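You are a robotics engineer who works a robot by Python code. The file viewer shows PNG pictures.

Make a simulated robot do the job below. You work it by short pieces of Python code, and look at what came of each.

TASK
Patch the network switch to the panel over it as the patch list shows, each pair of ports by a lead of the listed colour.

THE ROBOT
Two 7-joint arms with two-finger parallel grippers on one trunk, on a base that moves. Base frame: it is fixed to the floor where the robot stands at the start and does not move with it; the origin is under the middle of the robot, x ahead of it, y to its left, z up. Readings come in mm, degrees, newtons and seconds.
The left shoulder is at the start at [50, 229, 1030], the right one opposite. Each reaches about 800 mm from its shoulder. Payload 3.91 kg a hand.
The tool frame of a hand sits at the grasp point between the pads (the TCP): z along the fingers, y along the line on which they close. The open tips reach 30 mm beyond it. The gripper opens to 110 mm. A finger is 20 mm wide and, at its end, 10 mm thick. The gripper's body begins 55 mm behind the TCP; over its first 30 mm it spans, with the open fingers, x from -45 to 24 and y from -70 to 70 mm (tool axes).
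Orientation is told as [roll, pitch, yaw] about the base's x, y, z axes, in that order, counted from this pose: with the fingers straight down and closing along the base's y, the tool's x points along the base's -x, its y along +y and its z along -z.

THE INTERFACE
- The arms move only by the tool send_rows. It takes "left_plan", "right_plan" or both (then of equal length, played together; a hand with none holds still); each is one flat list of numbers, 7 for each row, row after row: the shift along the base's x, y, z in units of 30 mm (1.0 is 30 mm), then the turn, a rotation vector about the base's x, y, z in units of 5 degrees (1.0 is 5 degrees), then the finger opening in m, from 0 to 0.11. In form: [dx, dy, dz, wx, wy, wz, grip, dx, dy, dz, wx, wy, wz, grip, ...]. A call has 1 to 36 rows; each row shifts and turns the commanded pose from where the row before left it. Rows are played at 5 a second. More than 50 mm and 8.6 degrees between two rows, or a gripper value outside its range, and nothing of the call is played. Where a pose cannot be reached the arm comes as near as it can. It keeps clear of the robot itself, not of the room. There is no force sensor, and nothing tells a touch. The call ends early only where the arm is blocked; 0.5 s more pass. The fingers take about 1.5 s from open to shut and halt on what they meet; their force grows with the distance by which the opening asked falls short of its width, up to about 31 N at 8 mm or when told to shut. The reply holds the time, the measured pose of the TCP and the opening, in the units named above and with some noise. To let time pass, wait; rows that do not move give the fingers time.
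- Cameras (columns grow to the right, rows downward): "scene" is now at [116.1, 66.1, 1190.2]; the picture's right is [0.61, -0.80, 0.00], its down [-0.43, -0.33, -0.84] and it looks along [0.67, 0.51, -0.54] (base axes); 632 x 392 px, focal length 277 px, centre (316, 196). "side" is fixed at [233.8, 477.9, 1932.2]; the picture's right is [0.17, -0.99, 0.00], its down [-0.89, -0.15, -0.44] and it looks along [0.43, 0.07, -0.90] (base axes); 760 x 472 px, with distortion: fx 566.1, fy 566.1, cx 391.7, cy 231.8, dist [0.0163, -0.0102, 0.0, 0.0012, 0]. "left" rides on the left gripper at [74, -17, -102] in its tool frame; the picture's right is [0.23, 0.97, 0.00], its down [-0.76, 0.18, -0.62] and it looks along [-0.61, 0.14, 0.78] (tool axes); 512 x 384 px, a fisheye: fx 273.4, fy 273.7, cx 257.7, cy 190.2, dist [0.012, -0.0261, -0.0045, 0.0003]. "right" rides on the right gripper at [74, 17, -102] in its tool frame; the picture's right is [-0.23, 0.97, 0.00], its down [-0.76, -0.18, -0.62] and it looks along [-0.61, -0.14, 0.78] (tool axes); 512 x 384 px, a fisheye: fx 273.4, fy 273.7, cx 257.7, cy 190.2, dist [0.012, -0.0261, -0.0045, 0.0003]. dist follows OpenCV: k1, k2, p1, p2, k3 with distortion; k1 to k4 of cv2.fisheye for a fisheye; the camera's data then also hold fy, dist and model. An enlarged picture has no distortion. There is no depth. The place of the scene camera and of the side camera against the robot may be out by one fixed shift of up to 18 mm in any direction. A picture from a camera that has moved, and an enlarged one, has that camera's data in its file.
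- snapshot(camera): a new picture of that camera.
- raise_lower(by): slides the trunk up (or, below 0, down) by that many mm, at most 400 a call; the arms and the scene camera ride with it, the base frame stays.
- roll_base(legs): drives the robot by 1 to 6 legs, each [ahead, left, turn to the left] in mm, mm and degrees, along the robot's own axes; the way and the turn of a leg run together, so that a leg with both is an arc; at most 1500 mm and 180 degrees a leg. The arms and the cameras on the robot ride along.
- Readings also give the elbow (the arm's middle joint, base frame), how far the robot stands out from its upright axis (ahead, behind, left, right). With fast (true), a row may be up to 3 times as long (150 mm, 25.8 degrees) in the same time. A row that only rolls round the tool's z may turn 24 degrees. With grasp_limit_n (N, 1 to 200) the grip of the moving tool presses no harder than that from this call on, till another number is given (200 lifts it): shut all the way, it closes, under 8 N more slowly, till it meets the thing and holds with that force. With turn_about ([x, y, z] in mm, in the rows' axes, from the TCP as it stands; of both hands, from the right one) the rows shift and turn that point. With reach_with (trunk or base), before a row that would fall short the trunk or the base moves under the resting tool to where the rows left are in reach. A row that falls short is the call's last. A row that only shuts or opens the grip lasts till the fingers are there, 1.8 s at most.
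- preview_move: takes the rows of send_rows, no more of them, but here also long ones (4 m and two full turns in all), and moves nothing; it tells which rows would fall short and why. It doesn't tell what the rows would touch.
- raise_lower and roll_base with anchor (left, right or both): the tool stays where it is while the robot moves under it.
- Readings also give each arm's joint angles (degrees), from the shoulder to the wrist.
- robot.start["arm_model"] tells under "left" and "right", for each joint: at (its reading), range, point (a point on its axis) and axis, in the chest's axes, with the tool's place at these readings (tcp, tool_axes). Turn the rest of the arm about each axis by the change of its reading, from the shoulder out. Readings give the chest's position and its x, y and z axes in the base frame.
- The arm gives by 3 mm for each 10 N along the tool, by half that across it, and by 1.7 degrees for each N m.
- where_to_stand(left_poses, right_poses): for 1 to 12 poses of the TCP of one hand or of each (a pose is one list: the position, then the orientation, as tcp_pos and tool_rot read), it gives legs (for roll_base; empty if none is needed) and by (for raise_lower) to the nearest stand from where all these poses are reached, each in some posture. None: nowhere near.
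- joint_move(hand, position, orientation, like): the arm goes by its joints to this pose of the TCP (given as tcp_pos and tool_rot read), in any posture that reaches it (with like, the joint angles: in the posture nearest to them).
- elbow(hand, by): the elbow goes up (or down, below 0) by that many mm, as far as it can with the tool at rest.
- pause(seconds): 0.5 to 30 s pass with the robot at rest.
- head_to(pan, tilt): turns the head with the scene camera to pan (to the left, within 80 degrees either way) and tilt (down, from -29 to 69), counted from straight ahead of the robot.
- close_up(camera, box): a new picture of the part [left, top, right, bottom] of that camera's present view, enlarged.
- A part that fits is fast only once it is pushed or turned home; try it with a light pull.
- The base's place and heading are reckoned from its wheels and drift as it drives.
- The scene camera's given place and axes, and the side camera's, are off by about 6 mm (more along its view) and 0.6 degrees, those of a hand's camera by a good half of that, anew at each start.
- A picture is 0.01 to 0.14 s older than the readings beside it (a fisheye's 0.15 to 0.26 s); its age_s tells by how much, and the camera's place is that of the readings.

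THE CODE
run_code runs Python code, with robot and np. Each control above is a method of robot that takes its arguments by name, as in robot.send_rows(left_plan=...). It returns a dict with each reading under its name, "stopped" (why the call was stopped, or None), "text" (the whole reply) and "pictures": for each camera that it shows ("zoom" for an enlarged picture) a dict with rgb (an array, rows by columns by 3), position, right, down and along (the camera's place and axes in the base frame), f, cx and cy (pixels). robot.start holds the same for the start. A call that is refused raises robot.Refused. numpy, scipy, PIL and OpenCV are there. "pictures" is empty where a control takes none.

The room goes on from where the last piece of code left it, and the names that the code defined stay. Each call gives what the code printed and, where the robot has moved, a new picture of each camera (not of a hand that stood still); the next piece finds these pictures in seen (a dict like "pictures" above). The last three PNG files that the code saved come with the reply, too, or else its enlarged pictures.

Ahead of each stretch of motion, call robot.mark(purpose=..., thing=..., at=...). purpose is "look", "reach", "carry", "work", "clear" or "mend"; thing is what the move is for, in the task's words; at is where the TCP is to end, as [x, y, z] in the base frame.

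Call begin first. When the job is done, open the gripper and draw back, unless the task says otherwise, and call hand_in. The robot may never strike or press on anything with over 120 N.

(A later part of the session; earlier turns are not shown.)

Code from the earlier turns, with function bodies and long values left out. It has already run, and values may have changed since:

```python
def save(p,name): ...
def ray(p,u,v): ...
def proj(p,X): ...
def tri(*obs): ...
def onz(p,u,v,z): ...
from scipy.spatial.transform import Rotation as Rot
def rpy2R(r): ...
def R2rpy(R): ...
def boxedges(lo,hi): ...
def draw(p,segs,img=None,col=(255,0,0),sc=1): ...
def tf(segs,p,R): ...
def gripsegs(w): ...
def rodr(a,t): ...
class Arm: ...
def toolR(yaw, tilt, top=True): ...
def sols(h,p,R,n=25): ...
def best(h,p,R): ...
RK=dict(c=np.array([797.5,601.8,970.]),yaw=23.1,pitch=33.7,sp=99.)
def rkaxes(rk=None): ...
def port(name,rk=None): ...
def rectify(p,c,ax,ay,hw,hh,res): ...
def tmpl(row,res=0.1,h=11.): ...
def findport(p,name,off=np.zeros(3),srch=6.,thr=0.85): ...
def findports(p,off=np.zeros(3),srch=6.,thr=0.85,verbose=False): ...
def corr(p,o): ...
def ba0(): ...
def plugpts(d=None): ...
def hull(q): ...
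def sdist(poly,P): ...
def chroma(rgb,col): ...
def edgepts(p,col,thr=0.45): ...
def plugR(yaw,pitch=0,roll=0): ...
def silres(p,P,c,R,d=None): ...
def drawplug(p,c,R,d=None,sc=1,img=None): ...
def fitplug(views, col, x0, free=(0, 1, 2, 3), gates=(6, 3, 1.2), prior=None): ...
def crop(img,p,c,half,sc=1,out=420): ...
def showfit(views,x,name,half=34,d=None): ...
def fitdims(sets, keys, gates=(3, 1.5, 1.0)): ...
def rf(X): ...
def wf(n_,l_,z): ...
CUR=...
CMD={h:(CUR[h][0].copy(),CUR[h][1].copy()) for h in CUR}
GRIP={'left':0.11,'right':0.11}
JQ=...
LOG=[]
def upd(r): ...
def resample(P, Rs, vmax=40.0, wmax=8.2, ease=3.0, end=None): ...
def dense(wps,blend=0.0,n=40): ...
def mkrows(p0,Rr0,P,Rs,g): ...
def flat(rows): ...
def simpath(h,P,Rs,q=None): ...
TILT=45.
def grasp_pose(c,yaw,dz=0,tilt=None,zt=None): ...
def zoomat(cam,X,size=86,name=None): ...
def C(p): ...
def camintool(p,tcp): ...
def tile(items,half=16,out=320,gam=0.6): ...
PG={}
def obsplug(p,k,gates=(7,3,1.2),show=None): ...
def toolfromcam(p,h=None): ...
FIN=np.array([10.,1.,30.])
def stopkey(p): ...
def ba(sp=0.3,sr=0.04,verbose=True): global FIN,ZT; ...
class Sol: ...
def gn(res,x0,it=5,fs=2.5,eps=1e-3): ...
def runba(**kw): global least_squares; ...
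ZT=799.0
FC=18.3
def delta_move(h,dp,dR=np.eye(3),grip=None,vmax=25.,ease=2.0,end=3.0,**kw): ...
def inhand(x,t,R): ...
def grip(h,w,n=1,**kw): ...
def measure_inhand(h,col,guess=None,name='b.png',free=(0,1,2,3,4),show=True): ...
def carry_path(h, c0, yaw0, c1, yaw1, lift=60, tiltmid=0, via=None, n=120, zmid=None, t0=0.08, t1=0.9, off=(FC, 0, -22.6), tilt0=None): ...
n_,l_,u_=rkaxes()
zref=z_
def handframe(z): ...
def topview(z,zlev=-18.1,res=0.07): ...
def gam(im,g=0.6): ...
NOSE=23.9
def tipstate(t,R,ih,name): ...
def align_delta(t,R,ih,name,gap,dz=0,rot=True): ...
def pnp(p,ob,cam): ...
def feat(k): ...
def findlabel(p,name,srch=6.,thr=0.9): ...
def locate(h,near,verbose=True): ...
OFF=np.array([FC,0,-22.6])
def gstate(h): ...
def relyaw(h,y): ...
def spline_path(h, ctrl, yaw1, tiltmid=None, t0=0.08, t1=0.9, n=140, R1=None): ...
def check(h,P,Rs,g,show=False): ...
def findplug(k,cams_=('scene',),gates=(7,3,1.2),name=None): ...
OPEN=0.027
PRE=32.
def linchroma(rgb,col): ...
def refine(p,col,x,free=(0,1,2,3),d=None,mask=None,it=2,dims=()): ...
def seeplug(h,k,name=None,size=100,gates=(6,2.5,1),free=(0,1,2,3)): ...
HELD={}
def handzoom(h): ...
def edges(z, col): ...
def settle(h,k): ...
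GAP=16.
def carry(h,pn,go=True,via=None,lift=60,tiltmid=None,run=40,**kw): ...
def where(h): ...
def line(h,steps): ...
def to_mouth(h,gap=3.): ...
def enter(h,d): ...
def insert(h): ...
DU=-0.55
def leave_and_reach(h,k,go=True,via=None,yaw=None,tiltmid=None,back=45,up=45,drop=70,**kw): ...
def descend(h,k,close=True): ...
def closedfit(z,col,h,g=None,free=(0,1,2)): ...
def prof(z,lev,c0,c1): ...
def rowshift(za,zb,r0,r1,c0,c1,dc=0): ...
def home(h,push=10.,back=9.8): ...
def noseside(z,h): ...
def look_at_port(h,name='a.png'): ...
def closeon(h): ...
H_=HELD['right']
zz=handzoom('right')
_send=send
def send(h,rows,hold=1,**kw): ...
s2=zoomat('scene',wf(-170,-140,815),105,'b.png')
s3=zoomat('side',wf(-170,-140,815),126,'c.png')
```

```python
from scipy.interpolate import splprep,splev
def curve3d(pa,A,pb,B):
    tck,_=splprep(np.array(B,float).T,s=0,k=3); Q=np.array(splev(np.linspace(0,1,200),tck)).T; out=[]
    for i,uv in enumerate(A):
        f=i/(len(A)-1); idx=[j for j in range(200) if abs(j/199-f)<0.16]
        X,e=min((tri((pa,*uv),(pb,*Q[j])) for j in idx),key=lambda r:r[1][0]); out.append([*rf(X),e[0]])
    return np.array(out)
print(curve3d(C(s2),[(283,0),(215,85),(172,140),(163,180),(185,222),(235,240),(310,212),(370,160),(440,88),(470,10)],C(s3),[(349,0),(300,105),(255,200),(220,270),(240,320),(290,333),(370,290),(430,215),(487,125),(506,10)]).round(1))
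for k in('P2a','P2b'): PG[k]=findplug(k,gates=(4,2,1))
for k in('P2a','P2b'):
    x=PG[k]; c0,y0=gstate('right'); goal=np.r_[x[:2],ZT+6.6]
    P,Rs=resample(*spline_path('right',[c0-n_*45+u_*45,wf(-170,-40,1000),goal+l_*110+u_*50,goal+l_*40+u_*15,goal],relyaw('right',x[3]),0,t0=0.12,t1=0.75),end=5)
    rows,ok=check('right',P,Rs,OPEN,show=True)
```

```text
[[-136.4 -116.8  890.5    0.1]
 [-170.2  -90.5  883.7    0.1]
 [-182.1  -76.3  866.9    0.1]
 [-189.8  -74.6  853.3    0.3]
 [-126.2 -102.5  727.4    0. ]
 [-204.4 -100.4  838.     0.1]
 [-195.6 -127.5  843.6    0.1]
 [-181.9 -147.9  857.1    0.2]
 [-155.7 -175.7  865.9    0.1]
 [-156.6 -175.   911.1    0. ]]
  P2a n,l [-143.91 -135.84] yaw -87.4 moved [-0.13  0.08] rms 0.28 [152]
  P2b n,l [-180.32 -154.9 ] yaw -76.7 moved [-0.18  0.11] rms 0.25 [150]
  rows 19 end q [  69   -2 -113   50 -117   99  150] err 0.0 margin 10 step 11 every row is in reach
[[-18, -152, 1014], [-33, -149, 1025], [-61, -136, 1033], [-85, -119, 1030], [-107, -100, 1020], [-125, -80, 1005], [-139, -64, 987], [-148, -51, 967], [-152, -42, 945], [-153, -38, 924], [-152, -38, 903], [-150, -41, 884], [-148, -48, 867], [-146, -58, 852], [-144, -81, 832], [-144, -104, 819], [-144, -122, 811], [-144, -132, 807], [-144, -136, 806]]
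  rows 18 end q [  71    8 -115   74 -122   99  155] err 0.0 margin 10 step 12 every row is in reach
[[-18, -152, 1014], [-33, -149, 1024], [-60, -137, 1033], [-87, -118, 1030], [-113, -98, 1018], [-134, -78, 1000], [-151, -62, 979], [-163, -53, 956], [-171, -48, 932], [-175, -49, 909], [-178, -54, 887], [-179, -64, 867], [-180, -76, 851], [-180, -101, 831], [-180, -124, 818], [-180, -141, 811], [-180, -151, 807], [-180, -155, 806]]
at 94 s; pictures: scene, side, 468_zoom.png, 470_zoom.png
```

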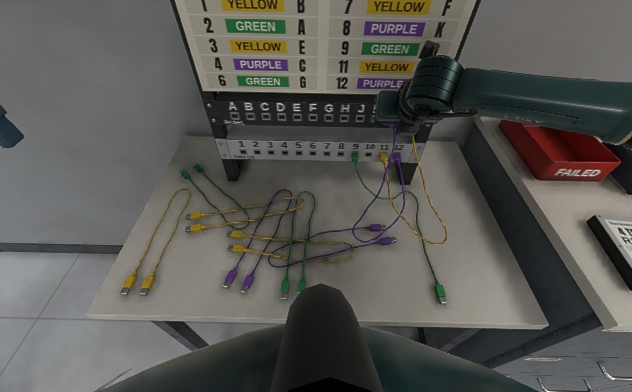

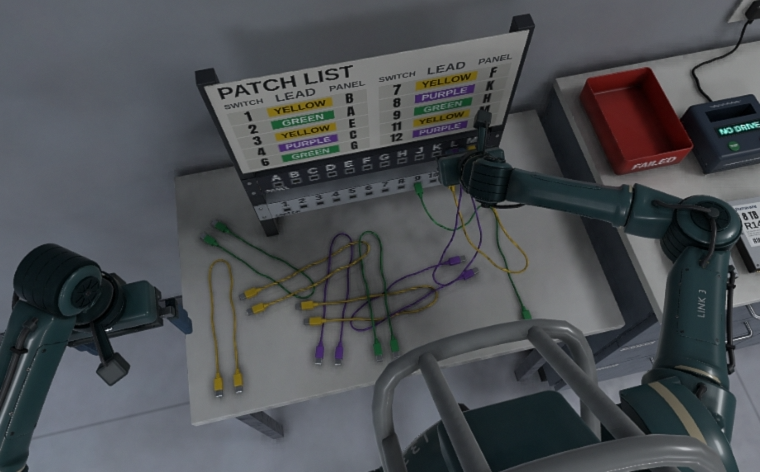

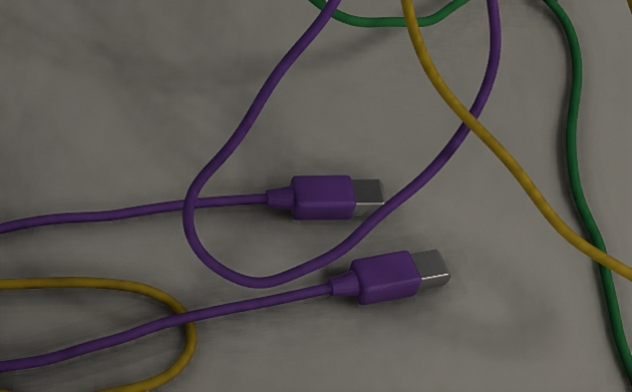

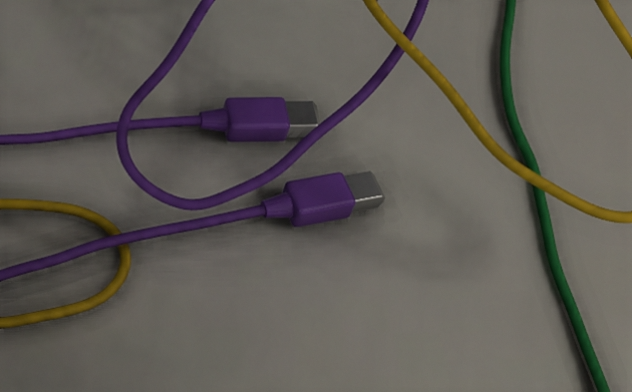

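```python
def reach_custom(h,k,ctrl,goal,go=True,yaw=None,tiltmid=0,**kw):
    x=PG[k]; yaw=relyaw(h,x[3]) if yaw is None else yaw
    P,Rs=resample(*spline_path(h,[*ctrl,goal],yaw,tiltmid,**kw),end=5)
    rows,ok=check(h,P,Rs,OPEN,show=not go)
    if ok and go:
        if GRIP[h]<0.02:
            robot.mark(purpose="clear",thing=HELD[h]['what'],at=[float(v) for v in P[4]]); grip(h,OPEN)
        robot.mark(purpose="reach",thing={'P':'purple','G':'green','Y':'yellow'}[k[0]]+" lead",at=[float(v) for v in grasp_pose(x[:3],x[3])[0]])
        send(h,rows)
    return ok
x=PG['P2a']; f=plugR(x[3])[:,0]; g=np.r_[x[:2],ZT+6.6]; c0,_=gstate('right')
ctrl=[c0-n_*45+u_*45,wf(-150,-50,1030),wf(-150,-5,930),g-f*105+u_*35]
reach_custom('right','P2a',ctrl,g-f*20+u_*18,go=False,t0=0.12,t1=0.7)
if reach_custom('right','P2a',ctrl,g-f*20+u_*18,t0=0.12,t1=0.7):
    x,ih,t,R,z,rms,n=seeplug('right','P2a','a.png'); save(z,'b.png')
```

```text
rows 20 end q [  71   -4 -114   50 -114  100  150] err 0.0 margin 3 step 12 every row is in reach
[[-18, -152, 1014], [-33, -149, 1026], [-60, -136, 1038], [-81, -121, 1040], [-99, -103, 1037], [-114, -85, 1029], [-127, -68, 1019], [-136, -54, 1008], [-143, -42, 994], [-147, -32, 980], [-149, -26, 964], [-150, -21, 947], [-150, -19, 929], [-149, -20, 906], [-149, -33, 869], [-147, -58, 845], [-146, -82, 833], [-146, -101, 827], [-145, -112, 824], [-145, -116, 824]]
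  rows 20 end q [  71   -4 -114   50 -114  100  150] err 0.0 margin 3 step 12 every row is in reach
t=94.8 right tcp(n,l,z) [ -31.49 -151.76 1031.8 ] meas-cmd [ 0.16  0.25 -0.44] [0.   0.12 0.1 ] w 26.8 q [  86   38  -95   96 -137   64   73] chest z 1228.9 
t=99.0 right tcp(n,l,z) [-145.56  -97.7   846.5 ] meas-cmd [ 0.08 -0.13  0.3 ] [-0.15 -0.15 -0.15] w 26.8 q [  72   -5 -116   49 -112  100  151] chest z 1226.1 
  see P2a z 805.71 tool z cam/meas/cmd 846.0 846.5 846.2 in hand [ 40.03  -0.22 -40.32  -0.53  -0.04  -0.15] rms 0.08 126
at 99 s; pictures: scene, right, side, a.png, b.png
```

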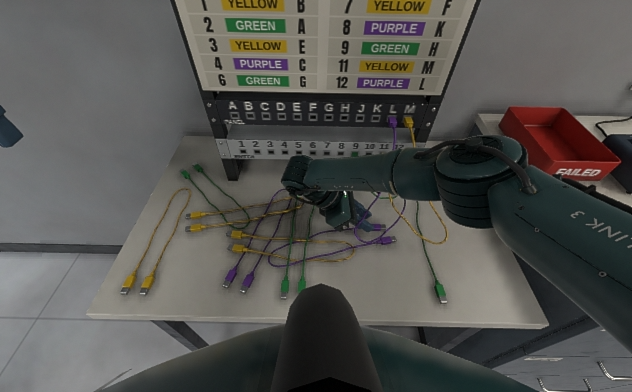

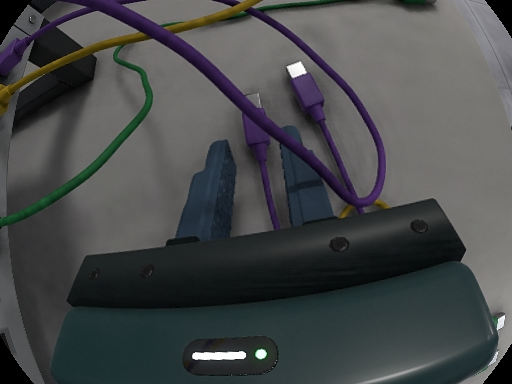

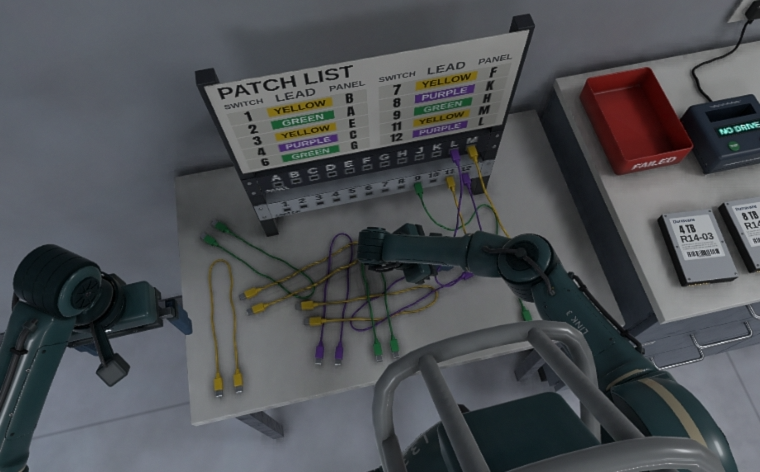

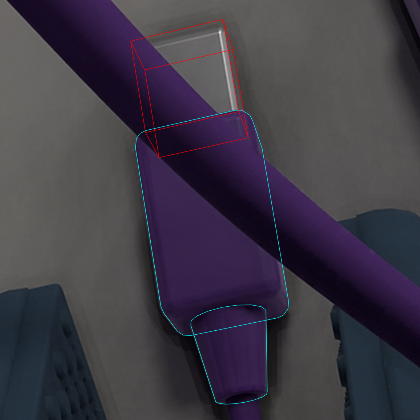

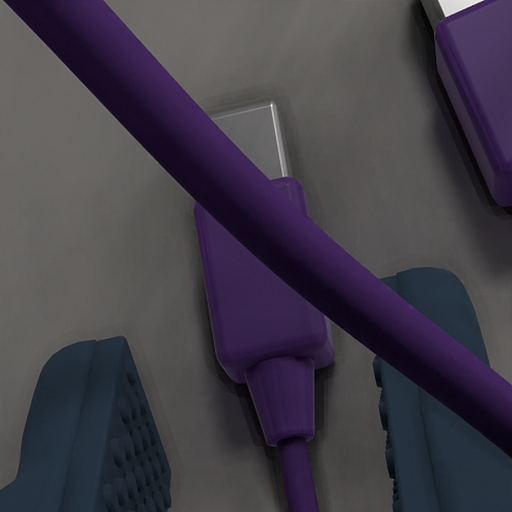

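```python
print(descend('right','P2a'))
```

```text
see P2a z 805.74 tool z cam/meas/cmd 846.0 846.5 846.2 in hand [ 40.02  -0.22 -40.29  -0.58  -0.04  -0.15] rms 0.08 126
  dz by sight -17.6, by command -17.4
t=100.4 right tcp(n,l,z) [-144.82 -116.12  828.7 ] meas-cmd [-0.07 -0.16 -0.04] [-0.18  0.06  0.17] w 26.8 q [  71   -3 -116   49 -113   97  150] chest z 1226.1 
  see P2a z 804.85 tool z cam/meas/cmd 828.2 828.7 828.7 in hand [ 19.65   0.43 -23.38  -0.08   0.02   0.35] rms 0.08 129
t=101.2 right tcp(n,l,z) [-144.86 -116.21  828.7 ] meas-cmd [-0.11 -0.26 -0.04] [-0.18  0.06  0.17] w 13.6 q [  71   -3 -116   49 -113   97  150] chest z 1226.1 
  edges open [31.06  1.01 16.56] closed [31.15 -0.33 14.59] closed fit [ 19.68  -0.13 -23.22] 0.10 91 dz 0.0 u -23.66
True
at 101 s; pictures: scene, right, side, a.png
```

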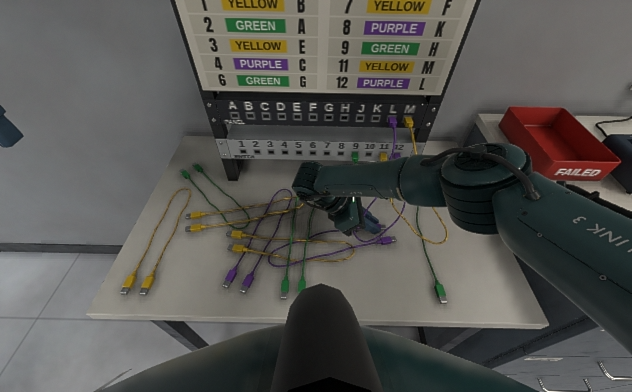

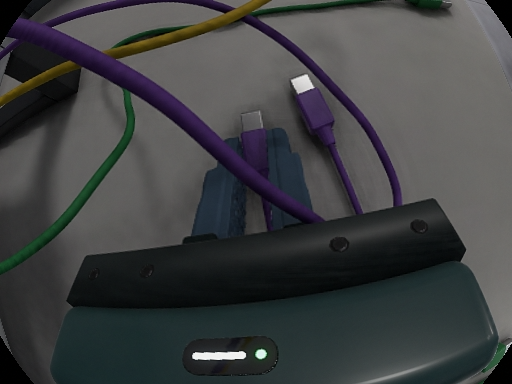

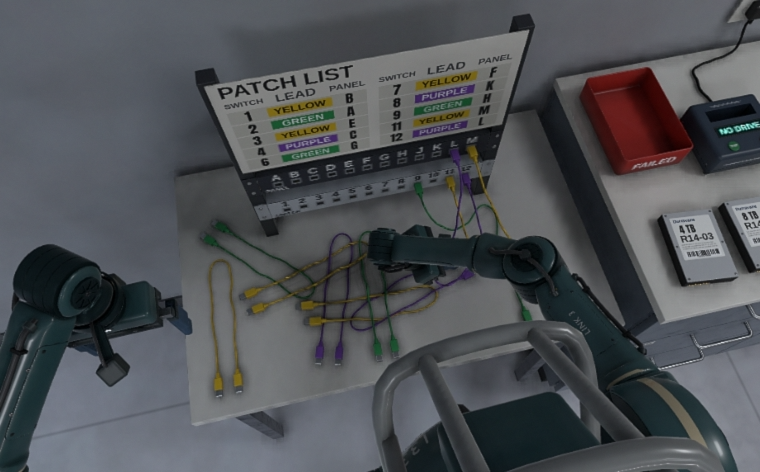

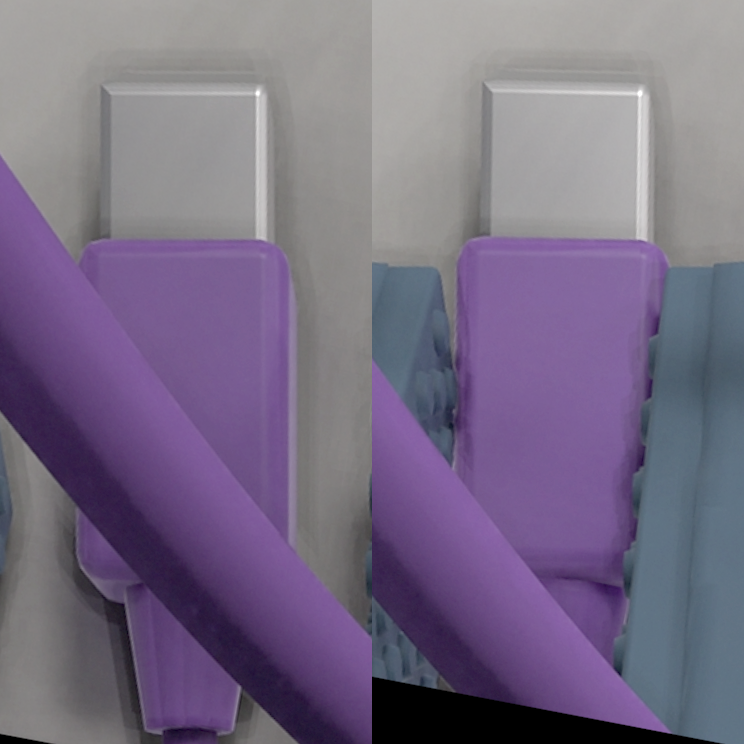

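```python
def carry_custom(h,pn,ctrl,go=True,tiltmid=0,run=45,**kw):
    ih=HELD[h]['ih0']; goal=port(pn)-n_*(GAP+NOSE+ih[0]-FC)+u_*(OFF[2]-ih[2]+1.2); b=goal-n_*run+u_*5
    P,Rs=resample(*spline_path(h,[*ctrl,b,goal],0,tiltmid,**kw),end=4.5)
    rows,ok=check(h,P,Rs,0.0,show=not go)
    if ok and go:
        col={'P':'purple','G':'green','Y':'yellow'}[HELD[h]['k'][0]]; HELD[h]['port']=pn; HELD[h]['what']='%s lead, %s port %s'%(col,'switch' if pn.isdigit() else 'panel',pn)
        robot.mark(purpose="carry",thing=HELD[h]['what'],at=[float(v) for v in P[-1]+n_*(GAP+12)])
        r=send(h,rows); look_at_port(h)
    return ok
c0,_=gstate('right')
ctrl=[c0+l_*30+u_*18,wf(-143,-35,835),wf(-130,-25,915)]
carry_custom('right','8',ctrl,go=False,t0=0.3,t1=0.95)
carry_custom('right','8',ctrl,t0=0.3,t1=0.95)
```

```text
rows 18 end q [  86   19 -114   89 -144   60   97] err 0.0 margin 7 step 9 every row is in reach
[[-144, -129, 809], [-144, -112, 817], [-143, -83, 829], [-142, -54, 843], [-140, -45, 851], [-138, -38, 861], [-136, -34, 871], [-133, -32, 882], [-128, -31, 892], [-123, -33, 900], [-116, -35, 906], [-107, -39, 911], [-96, -43, 913], [-82, -47, 914], [-69, -49, 913], [-58, -50, 912], [-45, -51, 911], [-41, -51, 911]]
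  rows 18 end q [  86   19 -114   89 -144   60   97] err 0.0 margin 7 step 9 every row is in reach
t=105.3 right tcp(n,l,z) [-60.41 -51.51 933.3 ] meas-cmd [-0.86 -0.51  0.11] [-0.07 -0.03  0.11] w 13.6 q [  94   14 -127   88 -140   54  107] chest z 1228.9 
  marks #10 #11 #12 #3 #4 #5 #6 #7 #8 #9 #G 10 3 4 5 6 7 8 rms 0.06 corr [ 1.26 -2.59  0.58 -0.02 -0.04 -0.  ] tip sd [0.02 0.02 0.02]
  edges [31.06 -0.36 14.54] nose side -0.40 ih [ 19.75   0.   -23.66  -0.96   0.02   0.  ] tip [-16.09  -0.67   0.79] [-0.93  0.05 -0.04] true-cmd [-0.2  -0.28 -0.16]
at 106 s; pictures: scene, right, side, a.png
```

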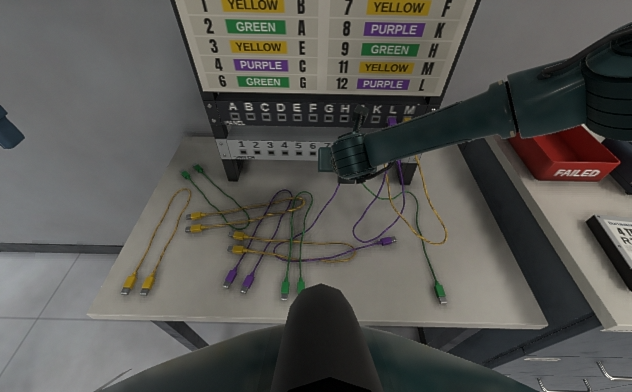

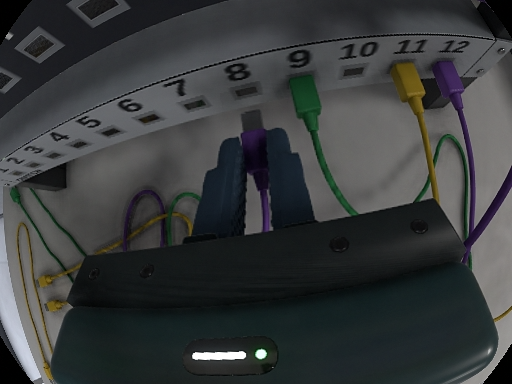

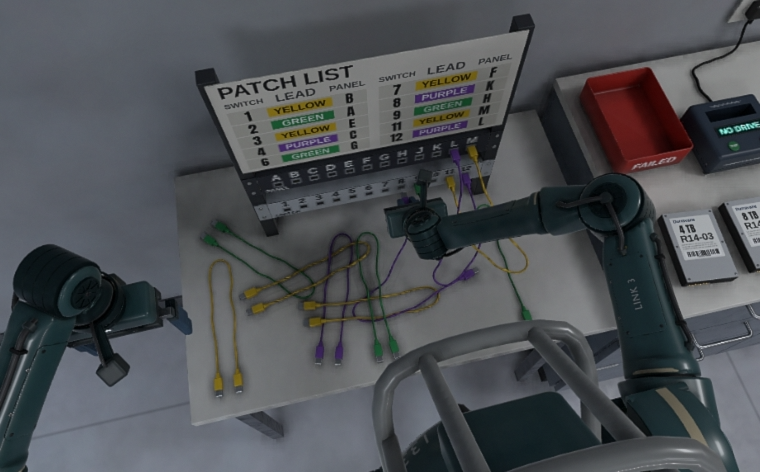

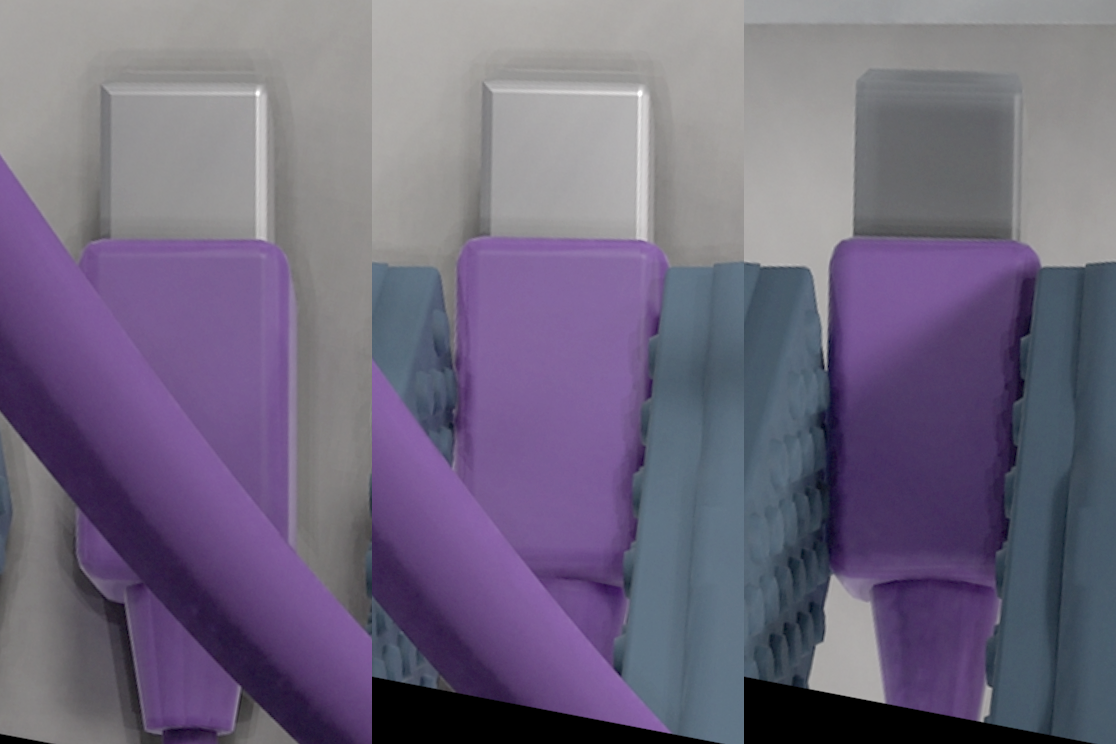

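```python
HELD['right']['ih'][2]=-23.45; HELD['right']['ih'][0]=19.67
insert('right'); print(rf(np.array(LOG[-1]['right_elbow'])))
s2=zoomat('scene',wf(-170,120,805),210,'b.png'); s3=zoomat('side',wf(-170,120,805),250,'c.png')
```

```text
t=106.9 right tcp(n,l,z) [-46.04 -50.59 932.6 ] meas-cmd [0.32 0.47 0.22] [-0.08 -0.09 -0.02] w 13.6 q [  94   13 -128   85 -138   51  105] chest z 1229.1 
   tip [-3.04  0.19 -0.34] ang [ 0.09  0.02 -0.08] slip -0.00 marks 15
t=108.4 right tcp(n,l,z) [-36.52 -50.13 931.7 ] meas-cmd [-2.2   1.12 -1.17] [-0.39  0.43  0.21] w 13.6 q [  94   12 -127   82 -136   49  102] chest z 1229.1 
   tip [ 6.24  0.17 -0.72] ang [ 0.09 -0.41 -0.15] slip -0.05 marks 14
t=110.6 right tcp(n,l,z) [-31.63 -52.17 931.4 ] meas-cmd [ 2.49 -0.93 -1.47] [-0.08 -0.09  0.18] w 13.6 q [  93   12 -127   81 -137   49  102] chest z 1228.5 
   tip [12.34  0.2  -0.76] ang [ 0.08 -0.02 -0.14] slip -0.10 marks 14
  SEATED 8 depth 12.24
[-286.59 -270.87 1235.4 ]
at 111 s; pictures: scene, right, side, a.png, b.png, c.png
```

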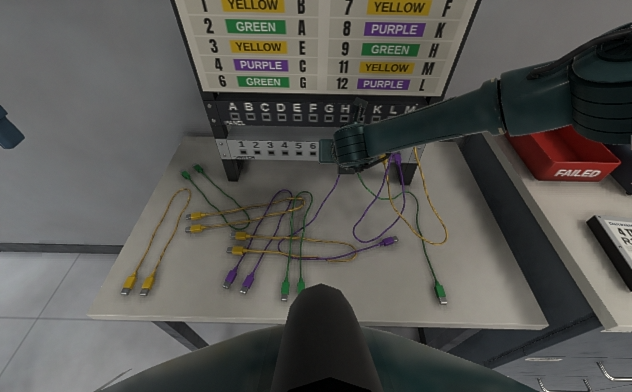

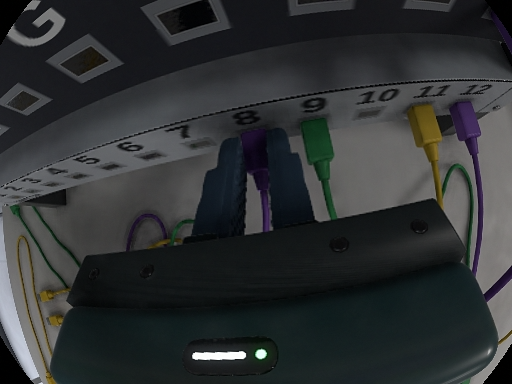

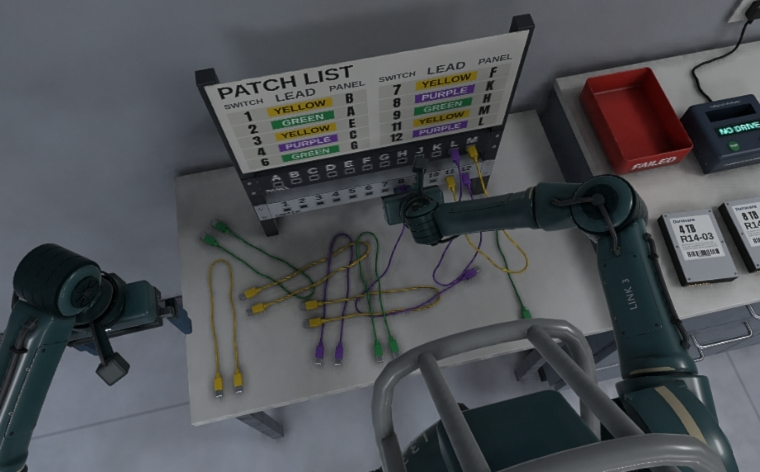

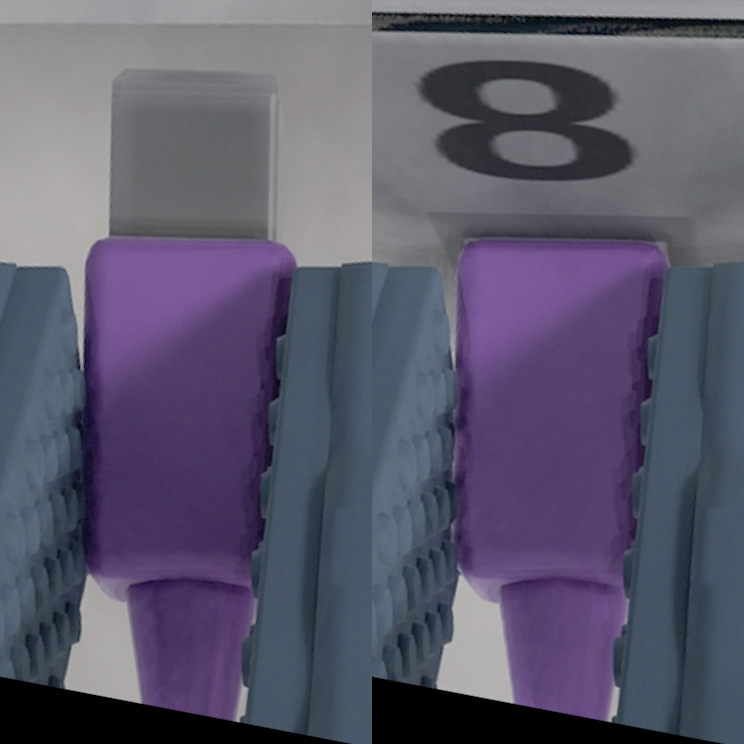

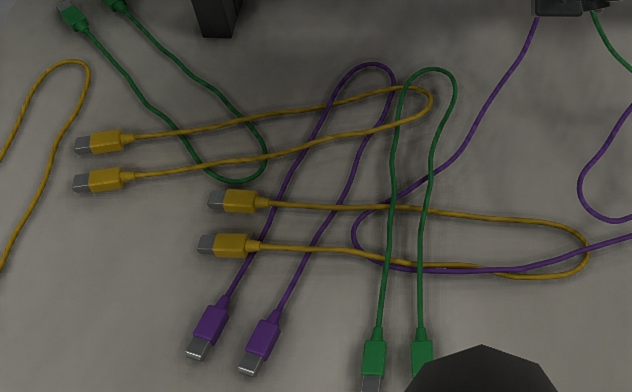

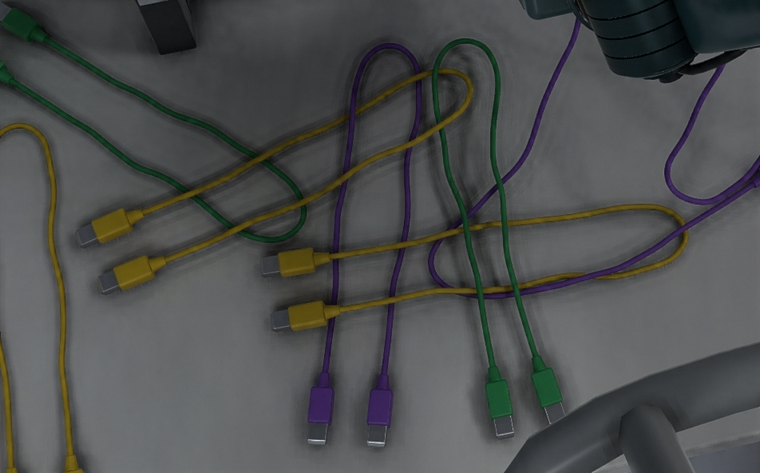

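```python
def relyaw(h,y):
    a=(y-RK['yaw']+180)%360-180
    return a+360 if a<-130 else a
for k in('Y2a','Y2b','Y3a','Y3b','P1a','P1b','G2a','Y1a','Y1b','G1a','G1b'): PG[k]=findplug(k,gates=(9,4,1.2))
PG['G2b']=findplug('G2b',cams_=('side',))
class Sim:
    def __init__(s,h): s.h=h; s.c=(CMD[h][0].copy(),CMD[h][1].copy()); s.q=JQ[h].copy()
    def __enter__(s): return s
    def __exit__(s,*a): CMD[s.h]=s.c; JQ[s.h]=s.q
    def go(s,name,ctrl,yaw,tiltmid=None,**kw):
        P,Rs=resample(*spline_path(s.h,ctrl,yaw,tiltmid,**kw),end=5); q,e,m,st_=simpath(s.h,P,Rs); CMD[s.h]=(P[-1],Rs[-1]); JQ[s.h]=q
        print('%-10s rows %d err %.1f margin %.0f step %.0f'%(name,len(P),e,m,st_),q.round().astype(int))
    def pick(s,k,first=False,bulge=0,**kw):
        c0,_=gstate(s.h); g=np.r_[PG[k][:2],ZT+6.6]; a=c0-n_*45+u_*45 if not first else c0-u_*50; b=g+u_*100
        s.go(k,[a,(a+b)/2+u_*20+l_*bulge,b,g],relyaw(s.h,PG[k][3]),**{'t0':0.12,'t1':0.9,**kw})
    def put(s,pn,bulge=0,**kw):
        c0,_=gstate(s.h); g=port(pn)-n_*12; a=c0+u_*60; b=g-n_*68; m=(a+b)/2+l_*bulge; m[2]=g[2]+10
        s.go('->'+pn,[a,m,b,g],0,**kw)
with Sim('left') as s:
    s.pick('Y2b',True,tiltmid=0); s.put('7',tiltmid=-15); s.pick('G2a',bulge=60); s.put('6',bulge=60); s.pick('G2b',bulge=60); s.put('G',bulge=60)
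    s.pick('P1a'); s.put('4'); s.pick('Y3b',tiltmid=0); s.put('3',tiltmid=0); s.pick('G1a',tiltmid=0); s.put('2'); s.pick('Y1a'); s.put('1')
```

```text
Y2a n,l [-119.69  297.68] yaw 103.2 moved [0.01 0.08] rms 0.19 [153]
  Y2b n,l [-156.5   287.01] yaw 102.0 moved [-0.31  0.49] rms 0.19 [158]
  Y3a n,l [-173.77  178.25] yaw 87.4 moved [ 2.44 -8.66] rms 0.27 [156]
  Y3b n,l [-212.16  177.55] yaw 89.9 moved [-2.71  0.05] rms 0.25 [162]
  P1a n,l [-274.66  178.92] yaw 164.2 moved [-0.04  0.1 ] rms 0.23 [163]
  P1b n,l [-284.62  141.51] yaw 163.5 moved [-0.04  0.05] rms 0.26 [166]
  G2a n,l [-296.78   64.74] yaw 178.3 moved [-1.97 -0.94] rms 0.30 [177]
  Y1a n,l [-292.41  380.63] yaw 179.1 moved [0.05 0.15] rms 0.18 [180]
  Y1b n,l [-292.91  342.63] yaw 179.2 moved [0.07 0.09] rms 0.20 [179]
  G1a n,l [ 20.54 370.42] yaw 45.5 moved [-0.09 -0.15] rms 0.25 [100]
  G1b n,l [ 47.56 343.48] yaw 46.4 moved [-0.3  -0.39] rms 0.22 [97]
  G2b n,l [-296.44   32.16] yaw -174.1 moved [-1.68  0.89] rms 0.17 [166]
Y2b        rows 18 err 0.0 margin 1 step 7 [  72   15 -114   58   67  -96  -27]
->7        rows 19 err 0.0 margin 15 step 7 [  76    4 -101   68   34  -62  -96]
G2a        rows 29 err 0.0 margin 8 step 9 [  65    9 -100   57  109  -96   45]
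->6        rows 29 err 0.0 margin 10 step 7 [  78    9 -104   73   35  -60  -94]
G2b        rows 30 err 0.0 margin 9 step 8 [ 63   7 -96  55 109 -94  52]
->G        rows 30 err 0.0 margin 9 step 8 [  91    6 -103   76   48  -66  -96]
P1a        rows 28 err 0.0 margin 11 step 8 [  69   17 -108   59  105 -100   26]
->4        rows 27 err 0.0 margin 11 step 7 [  79   20 -104   81   34  -57  -95]
Y3b        rows 18 err 0.0 margin 1 step 9 [  71    8 -114   73   64 -103  -16]
->3        rows 17 err 0.0 margin 11 step 8 [  80   26 -105   84   34  -55  -96]
G1a        rows 14 err 0.0 margin 42 step 9 [ 62  24 -88  44  27 -57 -87]
->2        rows 12 err 0.0 margin 44 step 12 [  68   32  -88   86   29  -58 -109]
Y1a        rows 29 err 0.0 margin 8 step 9 [  67   43 -104   58  102 -100   13]
->1        rows 29 err 0.0 margin 11 step 7 [  77   36 -100   88   33  -51 -103]
at 111 s; pictures: 564_zoom.png, 566_zoom.png, 568_zoom.png
```

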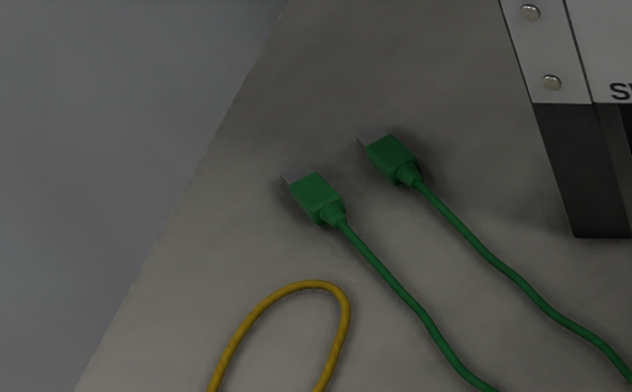

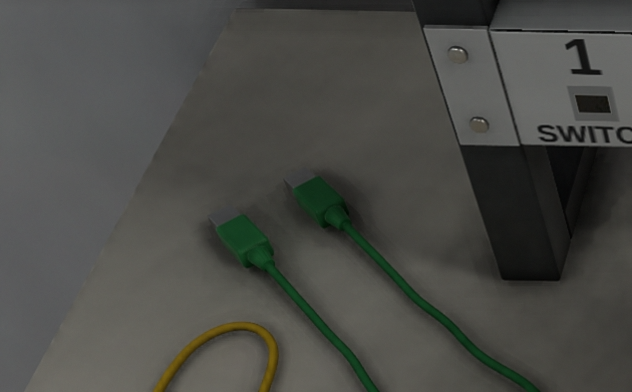

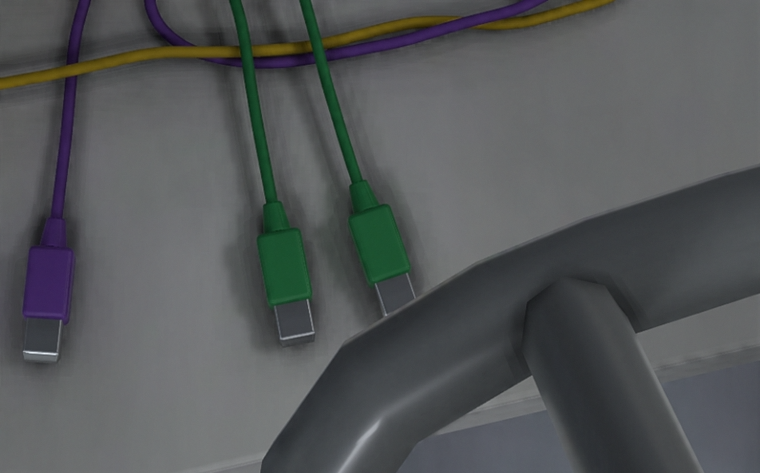

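```python
def send2(rl,rr):
    N=max(len(rl),len(rr))+1; pad=lambda r:np.r_[r,[[0,0,0,0,0,0,r[-1][6]]]*(N-len(r))]
    rl,rr=pad(rl),pad(rr); r=robot.send_rows(left_plan=flat(rl),right_plan=flat(rr)); upd(r)
    for h,rows in(('left',rl),('right',rr)):
        p,R=CMD[h]
        for w in rows: p=p+w[:3]*30; R=Rot.from_rotvec(np.radians(w[3:6]*5)).as_matrix()@R
        CMD[h]=(p,R); GRIP[h]=float(rows[-1][6])
        print('t=%.1f'%r['clock'],h,rf(CUR[h][0]),'meas-cmd',rf(CUR[h][0])-rf(p),np.degrees(Rot.from_matrix(CUR[h][1]@R.T).as_rotvec()),'q',JQ[h].round().astype(int),r['stopped'])
        if r['stopped']: CMD[h]=(CUR[h][0].copy(),CUR[h][1].copy())
    if r['stopped']: print(r['text'])
    return r
c0,_=gstate('right'); g=np.r_[PG['G3b'][:2],ZT+6.6+105]
Pr,Rr_=resample(*spline_path('right',[c0-n_*50+u_*50,wf(-200,-90,980),g+u_*50+l_*30,g],relyaw('right',PG['G3b'][3]),None,t0=0.12,t1=0.95),end=3)
rr,okr=check('right',Pr,Rr_,OPEN,show=True)
c0,y0=gstate('left'); print(rf(c0),relyaw('left',y0))
g=np.r_[PG['Y2b'][:2],ZT+6.6+PRE]; p0,Ra=CMD['left']; Rg=toolR(PG['Y2b'][3],TILT); pg=g-Rg@toolR(0,TILT).T@OFF
for mid,Rm in[((p0+pg)/2+u_*0,toolR(RK['yaw']+140,20))]:
    P,Rs=resample(*dense([(p0,Ra),(mid,Rm),(pg+u_*45,Rg),(pg,Rg)],blend=0.4),vmax=30,wmax=6,end=5)
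    rl,okl=check('left',P,Rs,np.linspace(0.10,0.0,len(P)).clip(OPEN),show=True)
rl=mkrows(p0,Ra,P,Rs,np.linspace(0.10,0.0,len(P)).clip(OPEN))
```

```text
rows 28 end q [  79   44 -103   85  -67  104 -140] err 0.0 margin 10 step 16 every row is in reach
[[-21, -51, 915], [-35, -52, 927], [-58, -55, 942], [-71, -58, 948], [-83, -61, 953], [-96, -65, 958], [-109, -69, 961], [-122, -74, 964], [-134, -79, 966], [-147, -85, 968], [-160, -92, 969], [-172, -100, 970], [-185, -108, 970], [-198, -117, 970], [-210, -127, 970], [-222, -137, 969], [-233, -147, 968], [-243, -158, 966], [-253, -168, 964], [-261, -179, 961], [-269, -189, 957], [-276, -199, 953], [-283, -209, 947], [-288, -219, 941], [-292, -228, 934], [-294, -235, 927], [-296, -243, 916], [-296, -247, 911]]
[-294.19  385.96 1162.08] 180.87779126343787
  rows 21 end q [  77   18 -115   64   70  -99  -26] err 0.0 margin 1 step 5 every row is in reach
[[-293, 385, 1158], [-289, 381, 1148], [-282, 375, 1130], [-274, 368, 1108], [-265, 361, 1086], [-257, 354, 1065], [-249, 347, 1043], [-240, 340, 1022], [-232, 333, 1003], [-223, 327, 985], [-213, 321, 969], [-204, 316, 954], [-194, 310, 939], [-185, 304, 924], [-175, 298, 909], [-166, 293, 896], [-160, 290, 884], [-156, 287, 864], [-156, 287, 849], [-156, 287, 841], [-156, 287, 838]]
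at 111 s; pictures: scene, side
```

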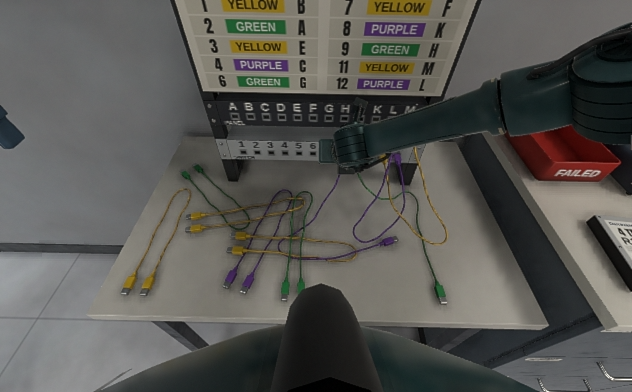

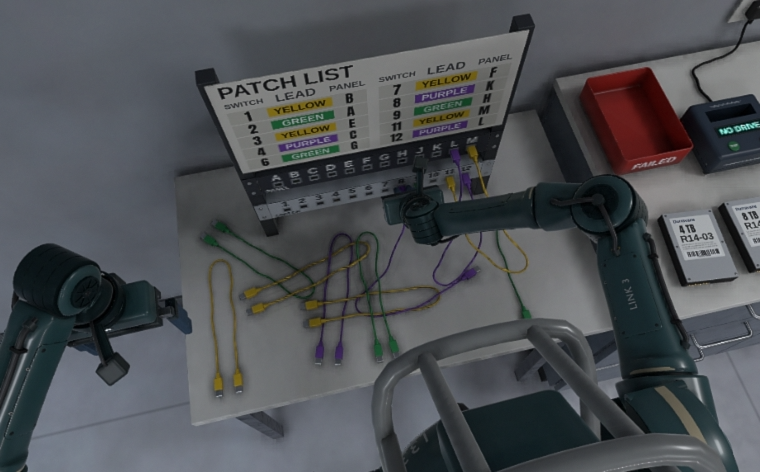

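```python
robot.mark(purpose="clear",thing="purple lead, switch port 8",at=[float(v) for v in Pr[4]]); grip('right',OPEN)
robot.mark(purpose="reach",thing="yellow lead",at=[float(v) for v in pg-u_*PRE])
r=send2(rl,rr)
x,ih,t,R,z,rms,n=seeplug('left','Y2b','a.png')
print(rf(x[:3]),rf(PG['Y2b'][:3]))
t,R=toolfromcam(z); im=draw(C(z),tf(boxedges([-FIN[0],13.5+FIN[1],-20],[FIN[0],23.5,FIN[2]])+boxedges([-FIN[0],-23.5,-20],[FIN[0],-13.5-FIN[1],FIN[2]]),t,R),sc=2); save(im,'b.png')
```

```text
t=111.3 right tcp(n,l,z) [-33.56 -50.82 931.4 ] meas-cmd [ 0.56  0.42 -1.47] [-0.04 -0.18  0.08] w 26.9 q [  94   12 -127   82 -138   50  102] chest z 1229.3 
t=117.4 left [-151.54  268.86  860.8 ] meas-cmd [ 1.17 -0.25  0.6 ] [0.16 0.11 0.12] q [  76   18 -114   64   69 -100  -26] None
t=117.4 right [-276.97 -245.3   933.  ] meas-cmd [ 0.95  0.51 -0.2 ] [ 0.13  0.06 -0.36] q [  87   42 -114   84  -61   98 -143] None
  see Y2b z 806.63 tool z cam/meas/cmd 860.3 860.8 860.2 in hand [ 18.6    0.95 -53.71  -1.17  -0.15  -0.02] rms 0.04 186
[-157.92  285.98  806.63] [-156.5   287.01  805.  ]
at 117 s; pictures: scene, right, left, side, a.png, b.png
```

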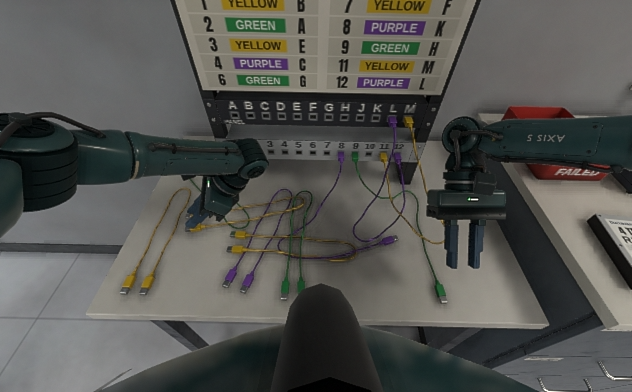

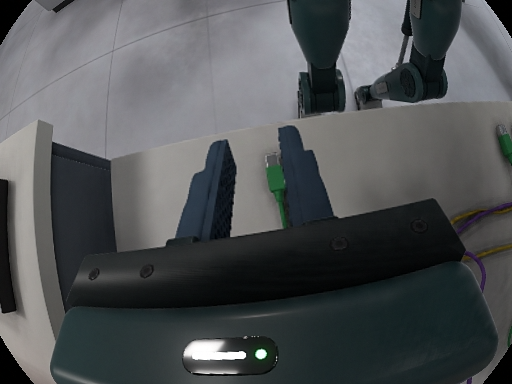

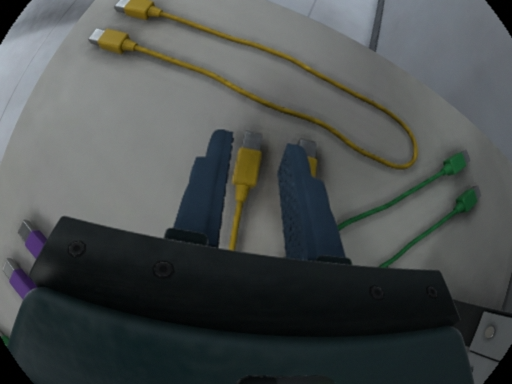

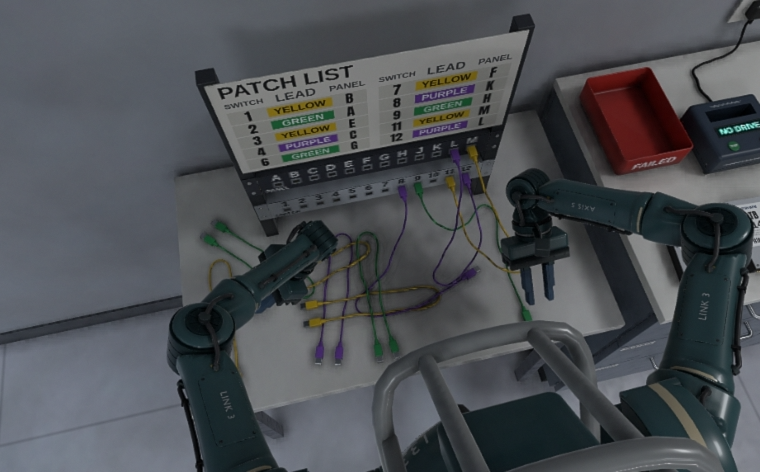

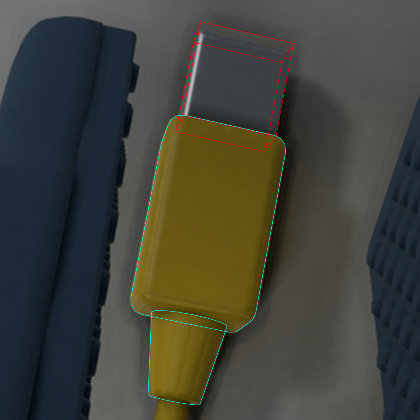

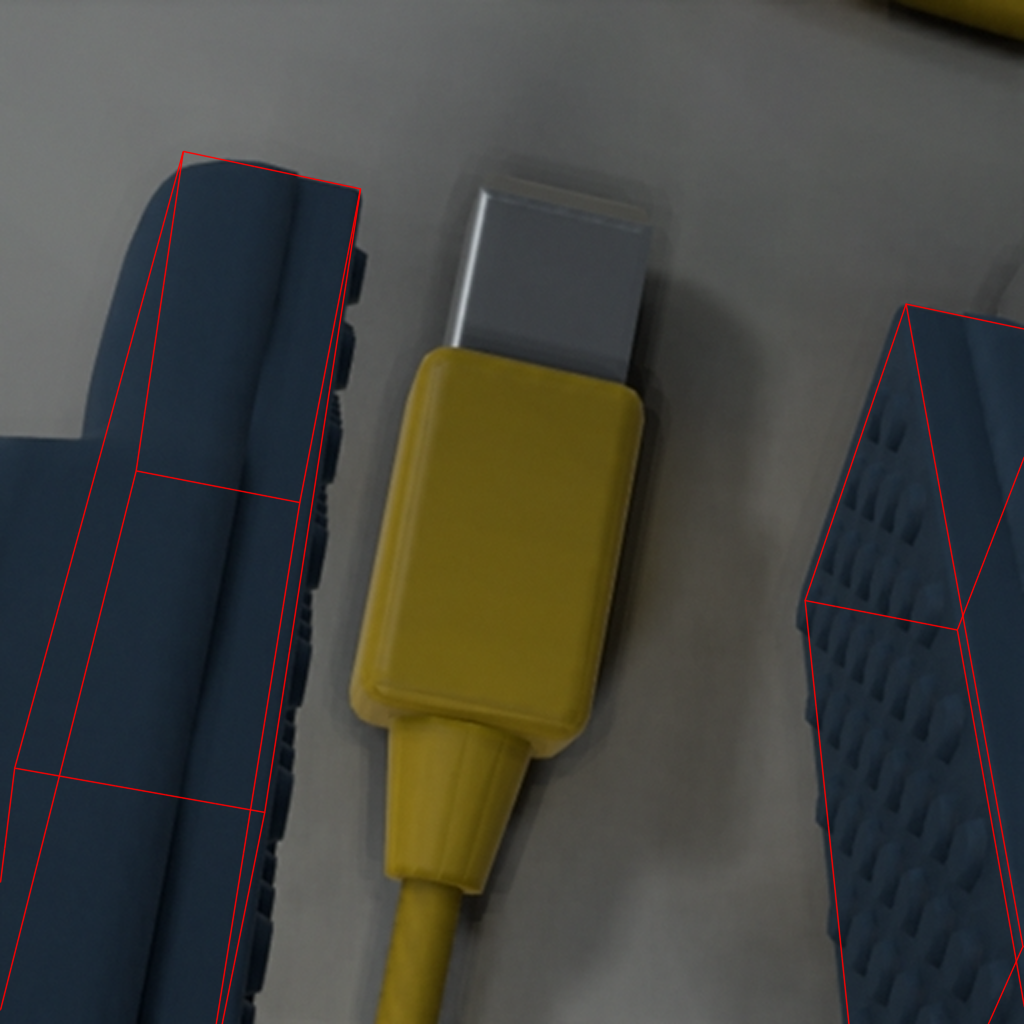

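```python
CB={'P':-0.3,'G':-0.4,'Y':-0.2}
def handzoom(h):
    b={'right':[208,96,300,188],'left':[208,100,300,192]}[h]
    z=robot.close_up(camera=h,box=b)['pictures']['zoom']; z['cam']=h; return z
if descend('left','Y2b'):
    carry('left','7',go=False,tiltmid=-15,lift=80,run=55)
```

```text
see Y2b z 806.65 tool z cam/meas/cmd 860.3 860.8 860.2 in hand [ 18.6    0.95 -53.7   -1.17  -0.15  -0.02] rms 0.04 186
  dz by sight -30.9, by command -31.4
t=118.7 left tcp(n,l,z) [-153.72  269.34  829.6 ] meas-cmd [0.16 0.18 0.64] [0.32 0.15 0.12] w 26.8 q [  73   16 -114   59   67  -96  -27] chest z 1225.9 
  see Y2b z 806.45 tool z cam/meas/cmd 829.5 829.6 829.0 in hand [ 18.24   0.74 -23.19  -0.04  -0.27   0.02] rms 0.05 186
t=119.4 left tcp(n,l,z) [-153.74  269.56  829.7 ] meas-cmd [0.14 0.4  0.74] [-0.21  0.05  0.23] w 13.9 q [  73   16 -114   59   67  -96  -28] chest z 1225.9 
  edges open [29.75  0.93 14.67] closed [29.96  0.18 14.68] closed fit [ 18.19   0.11 -22.41] 0.07 79 dz 0.1 u -23.24
  rows 19 end q [  78    6 -103   76   34  -66  -91] err 0.0 margin 14 step 7 every row is in reach
[[-157, 287, 813], [-157, 284, 831], [-155, 275, 853], [-152, 261, 871], [-148, 243, 885], [-144, 223, 895], [-139, 199, 903], [-134, 173, 908], [-128, 145, 912], [-122, 116, 915], [-116, 89, 916], [-110, 64, 917], [-102, 42, 917], [-93, 22, 916], [-82, 4, 915], [-72, -6, 914], [-56, -14, 912], [-44, -17, 911], [-40, -17, 910]]
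at 119 s; pictures: scene, left, side, a.png
```

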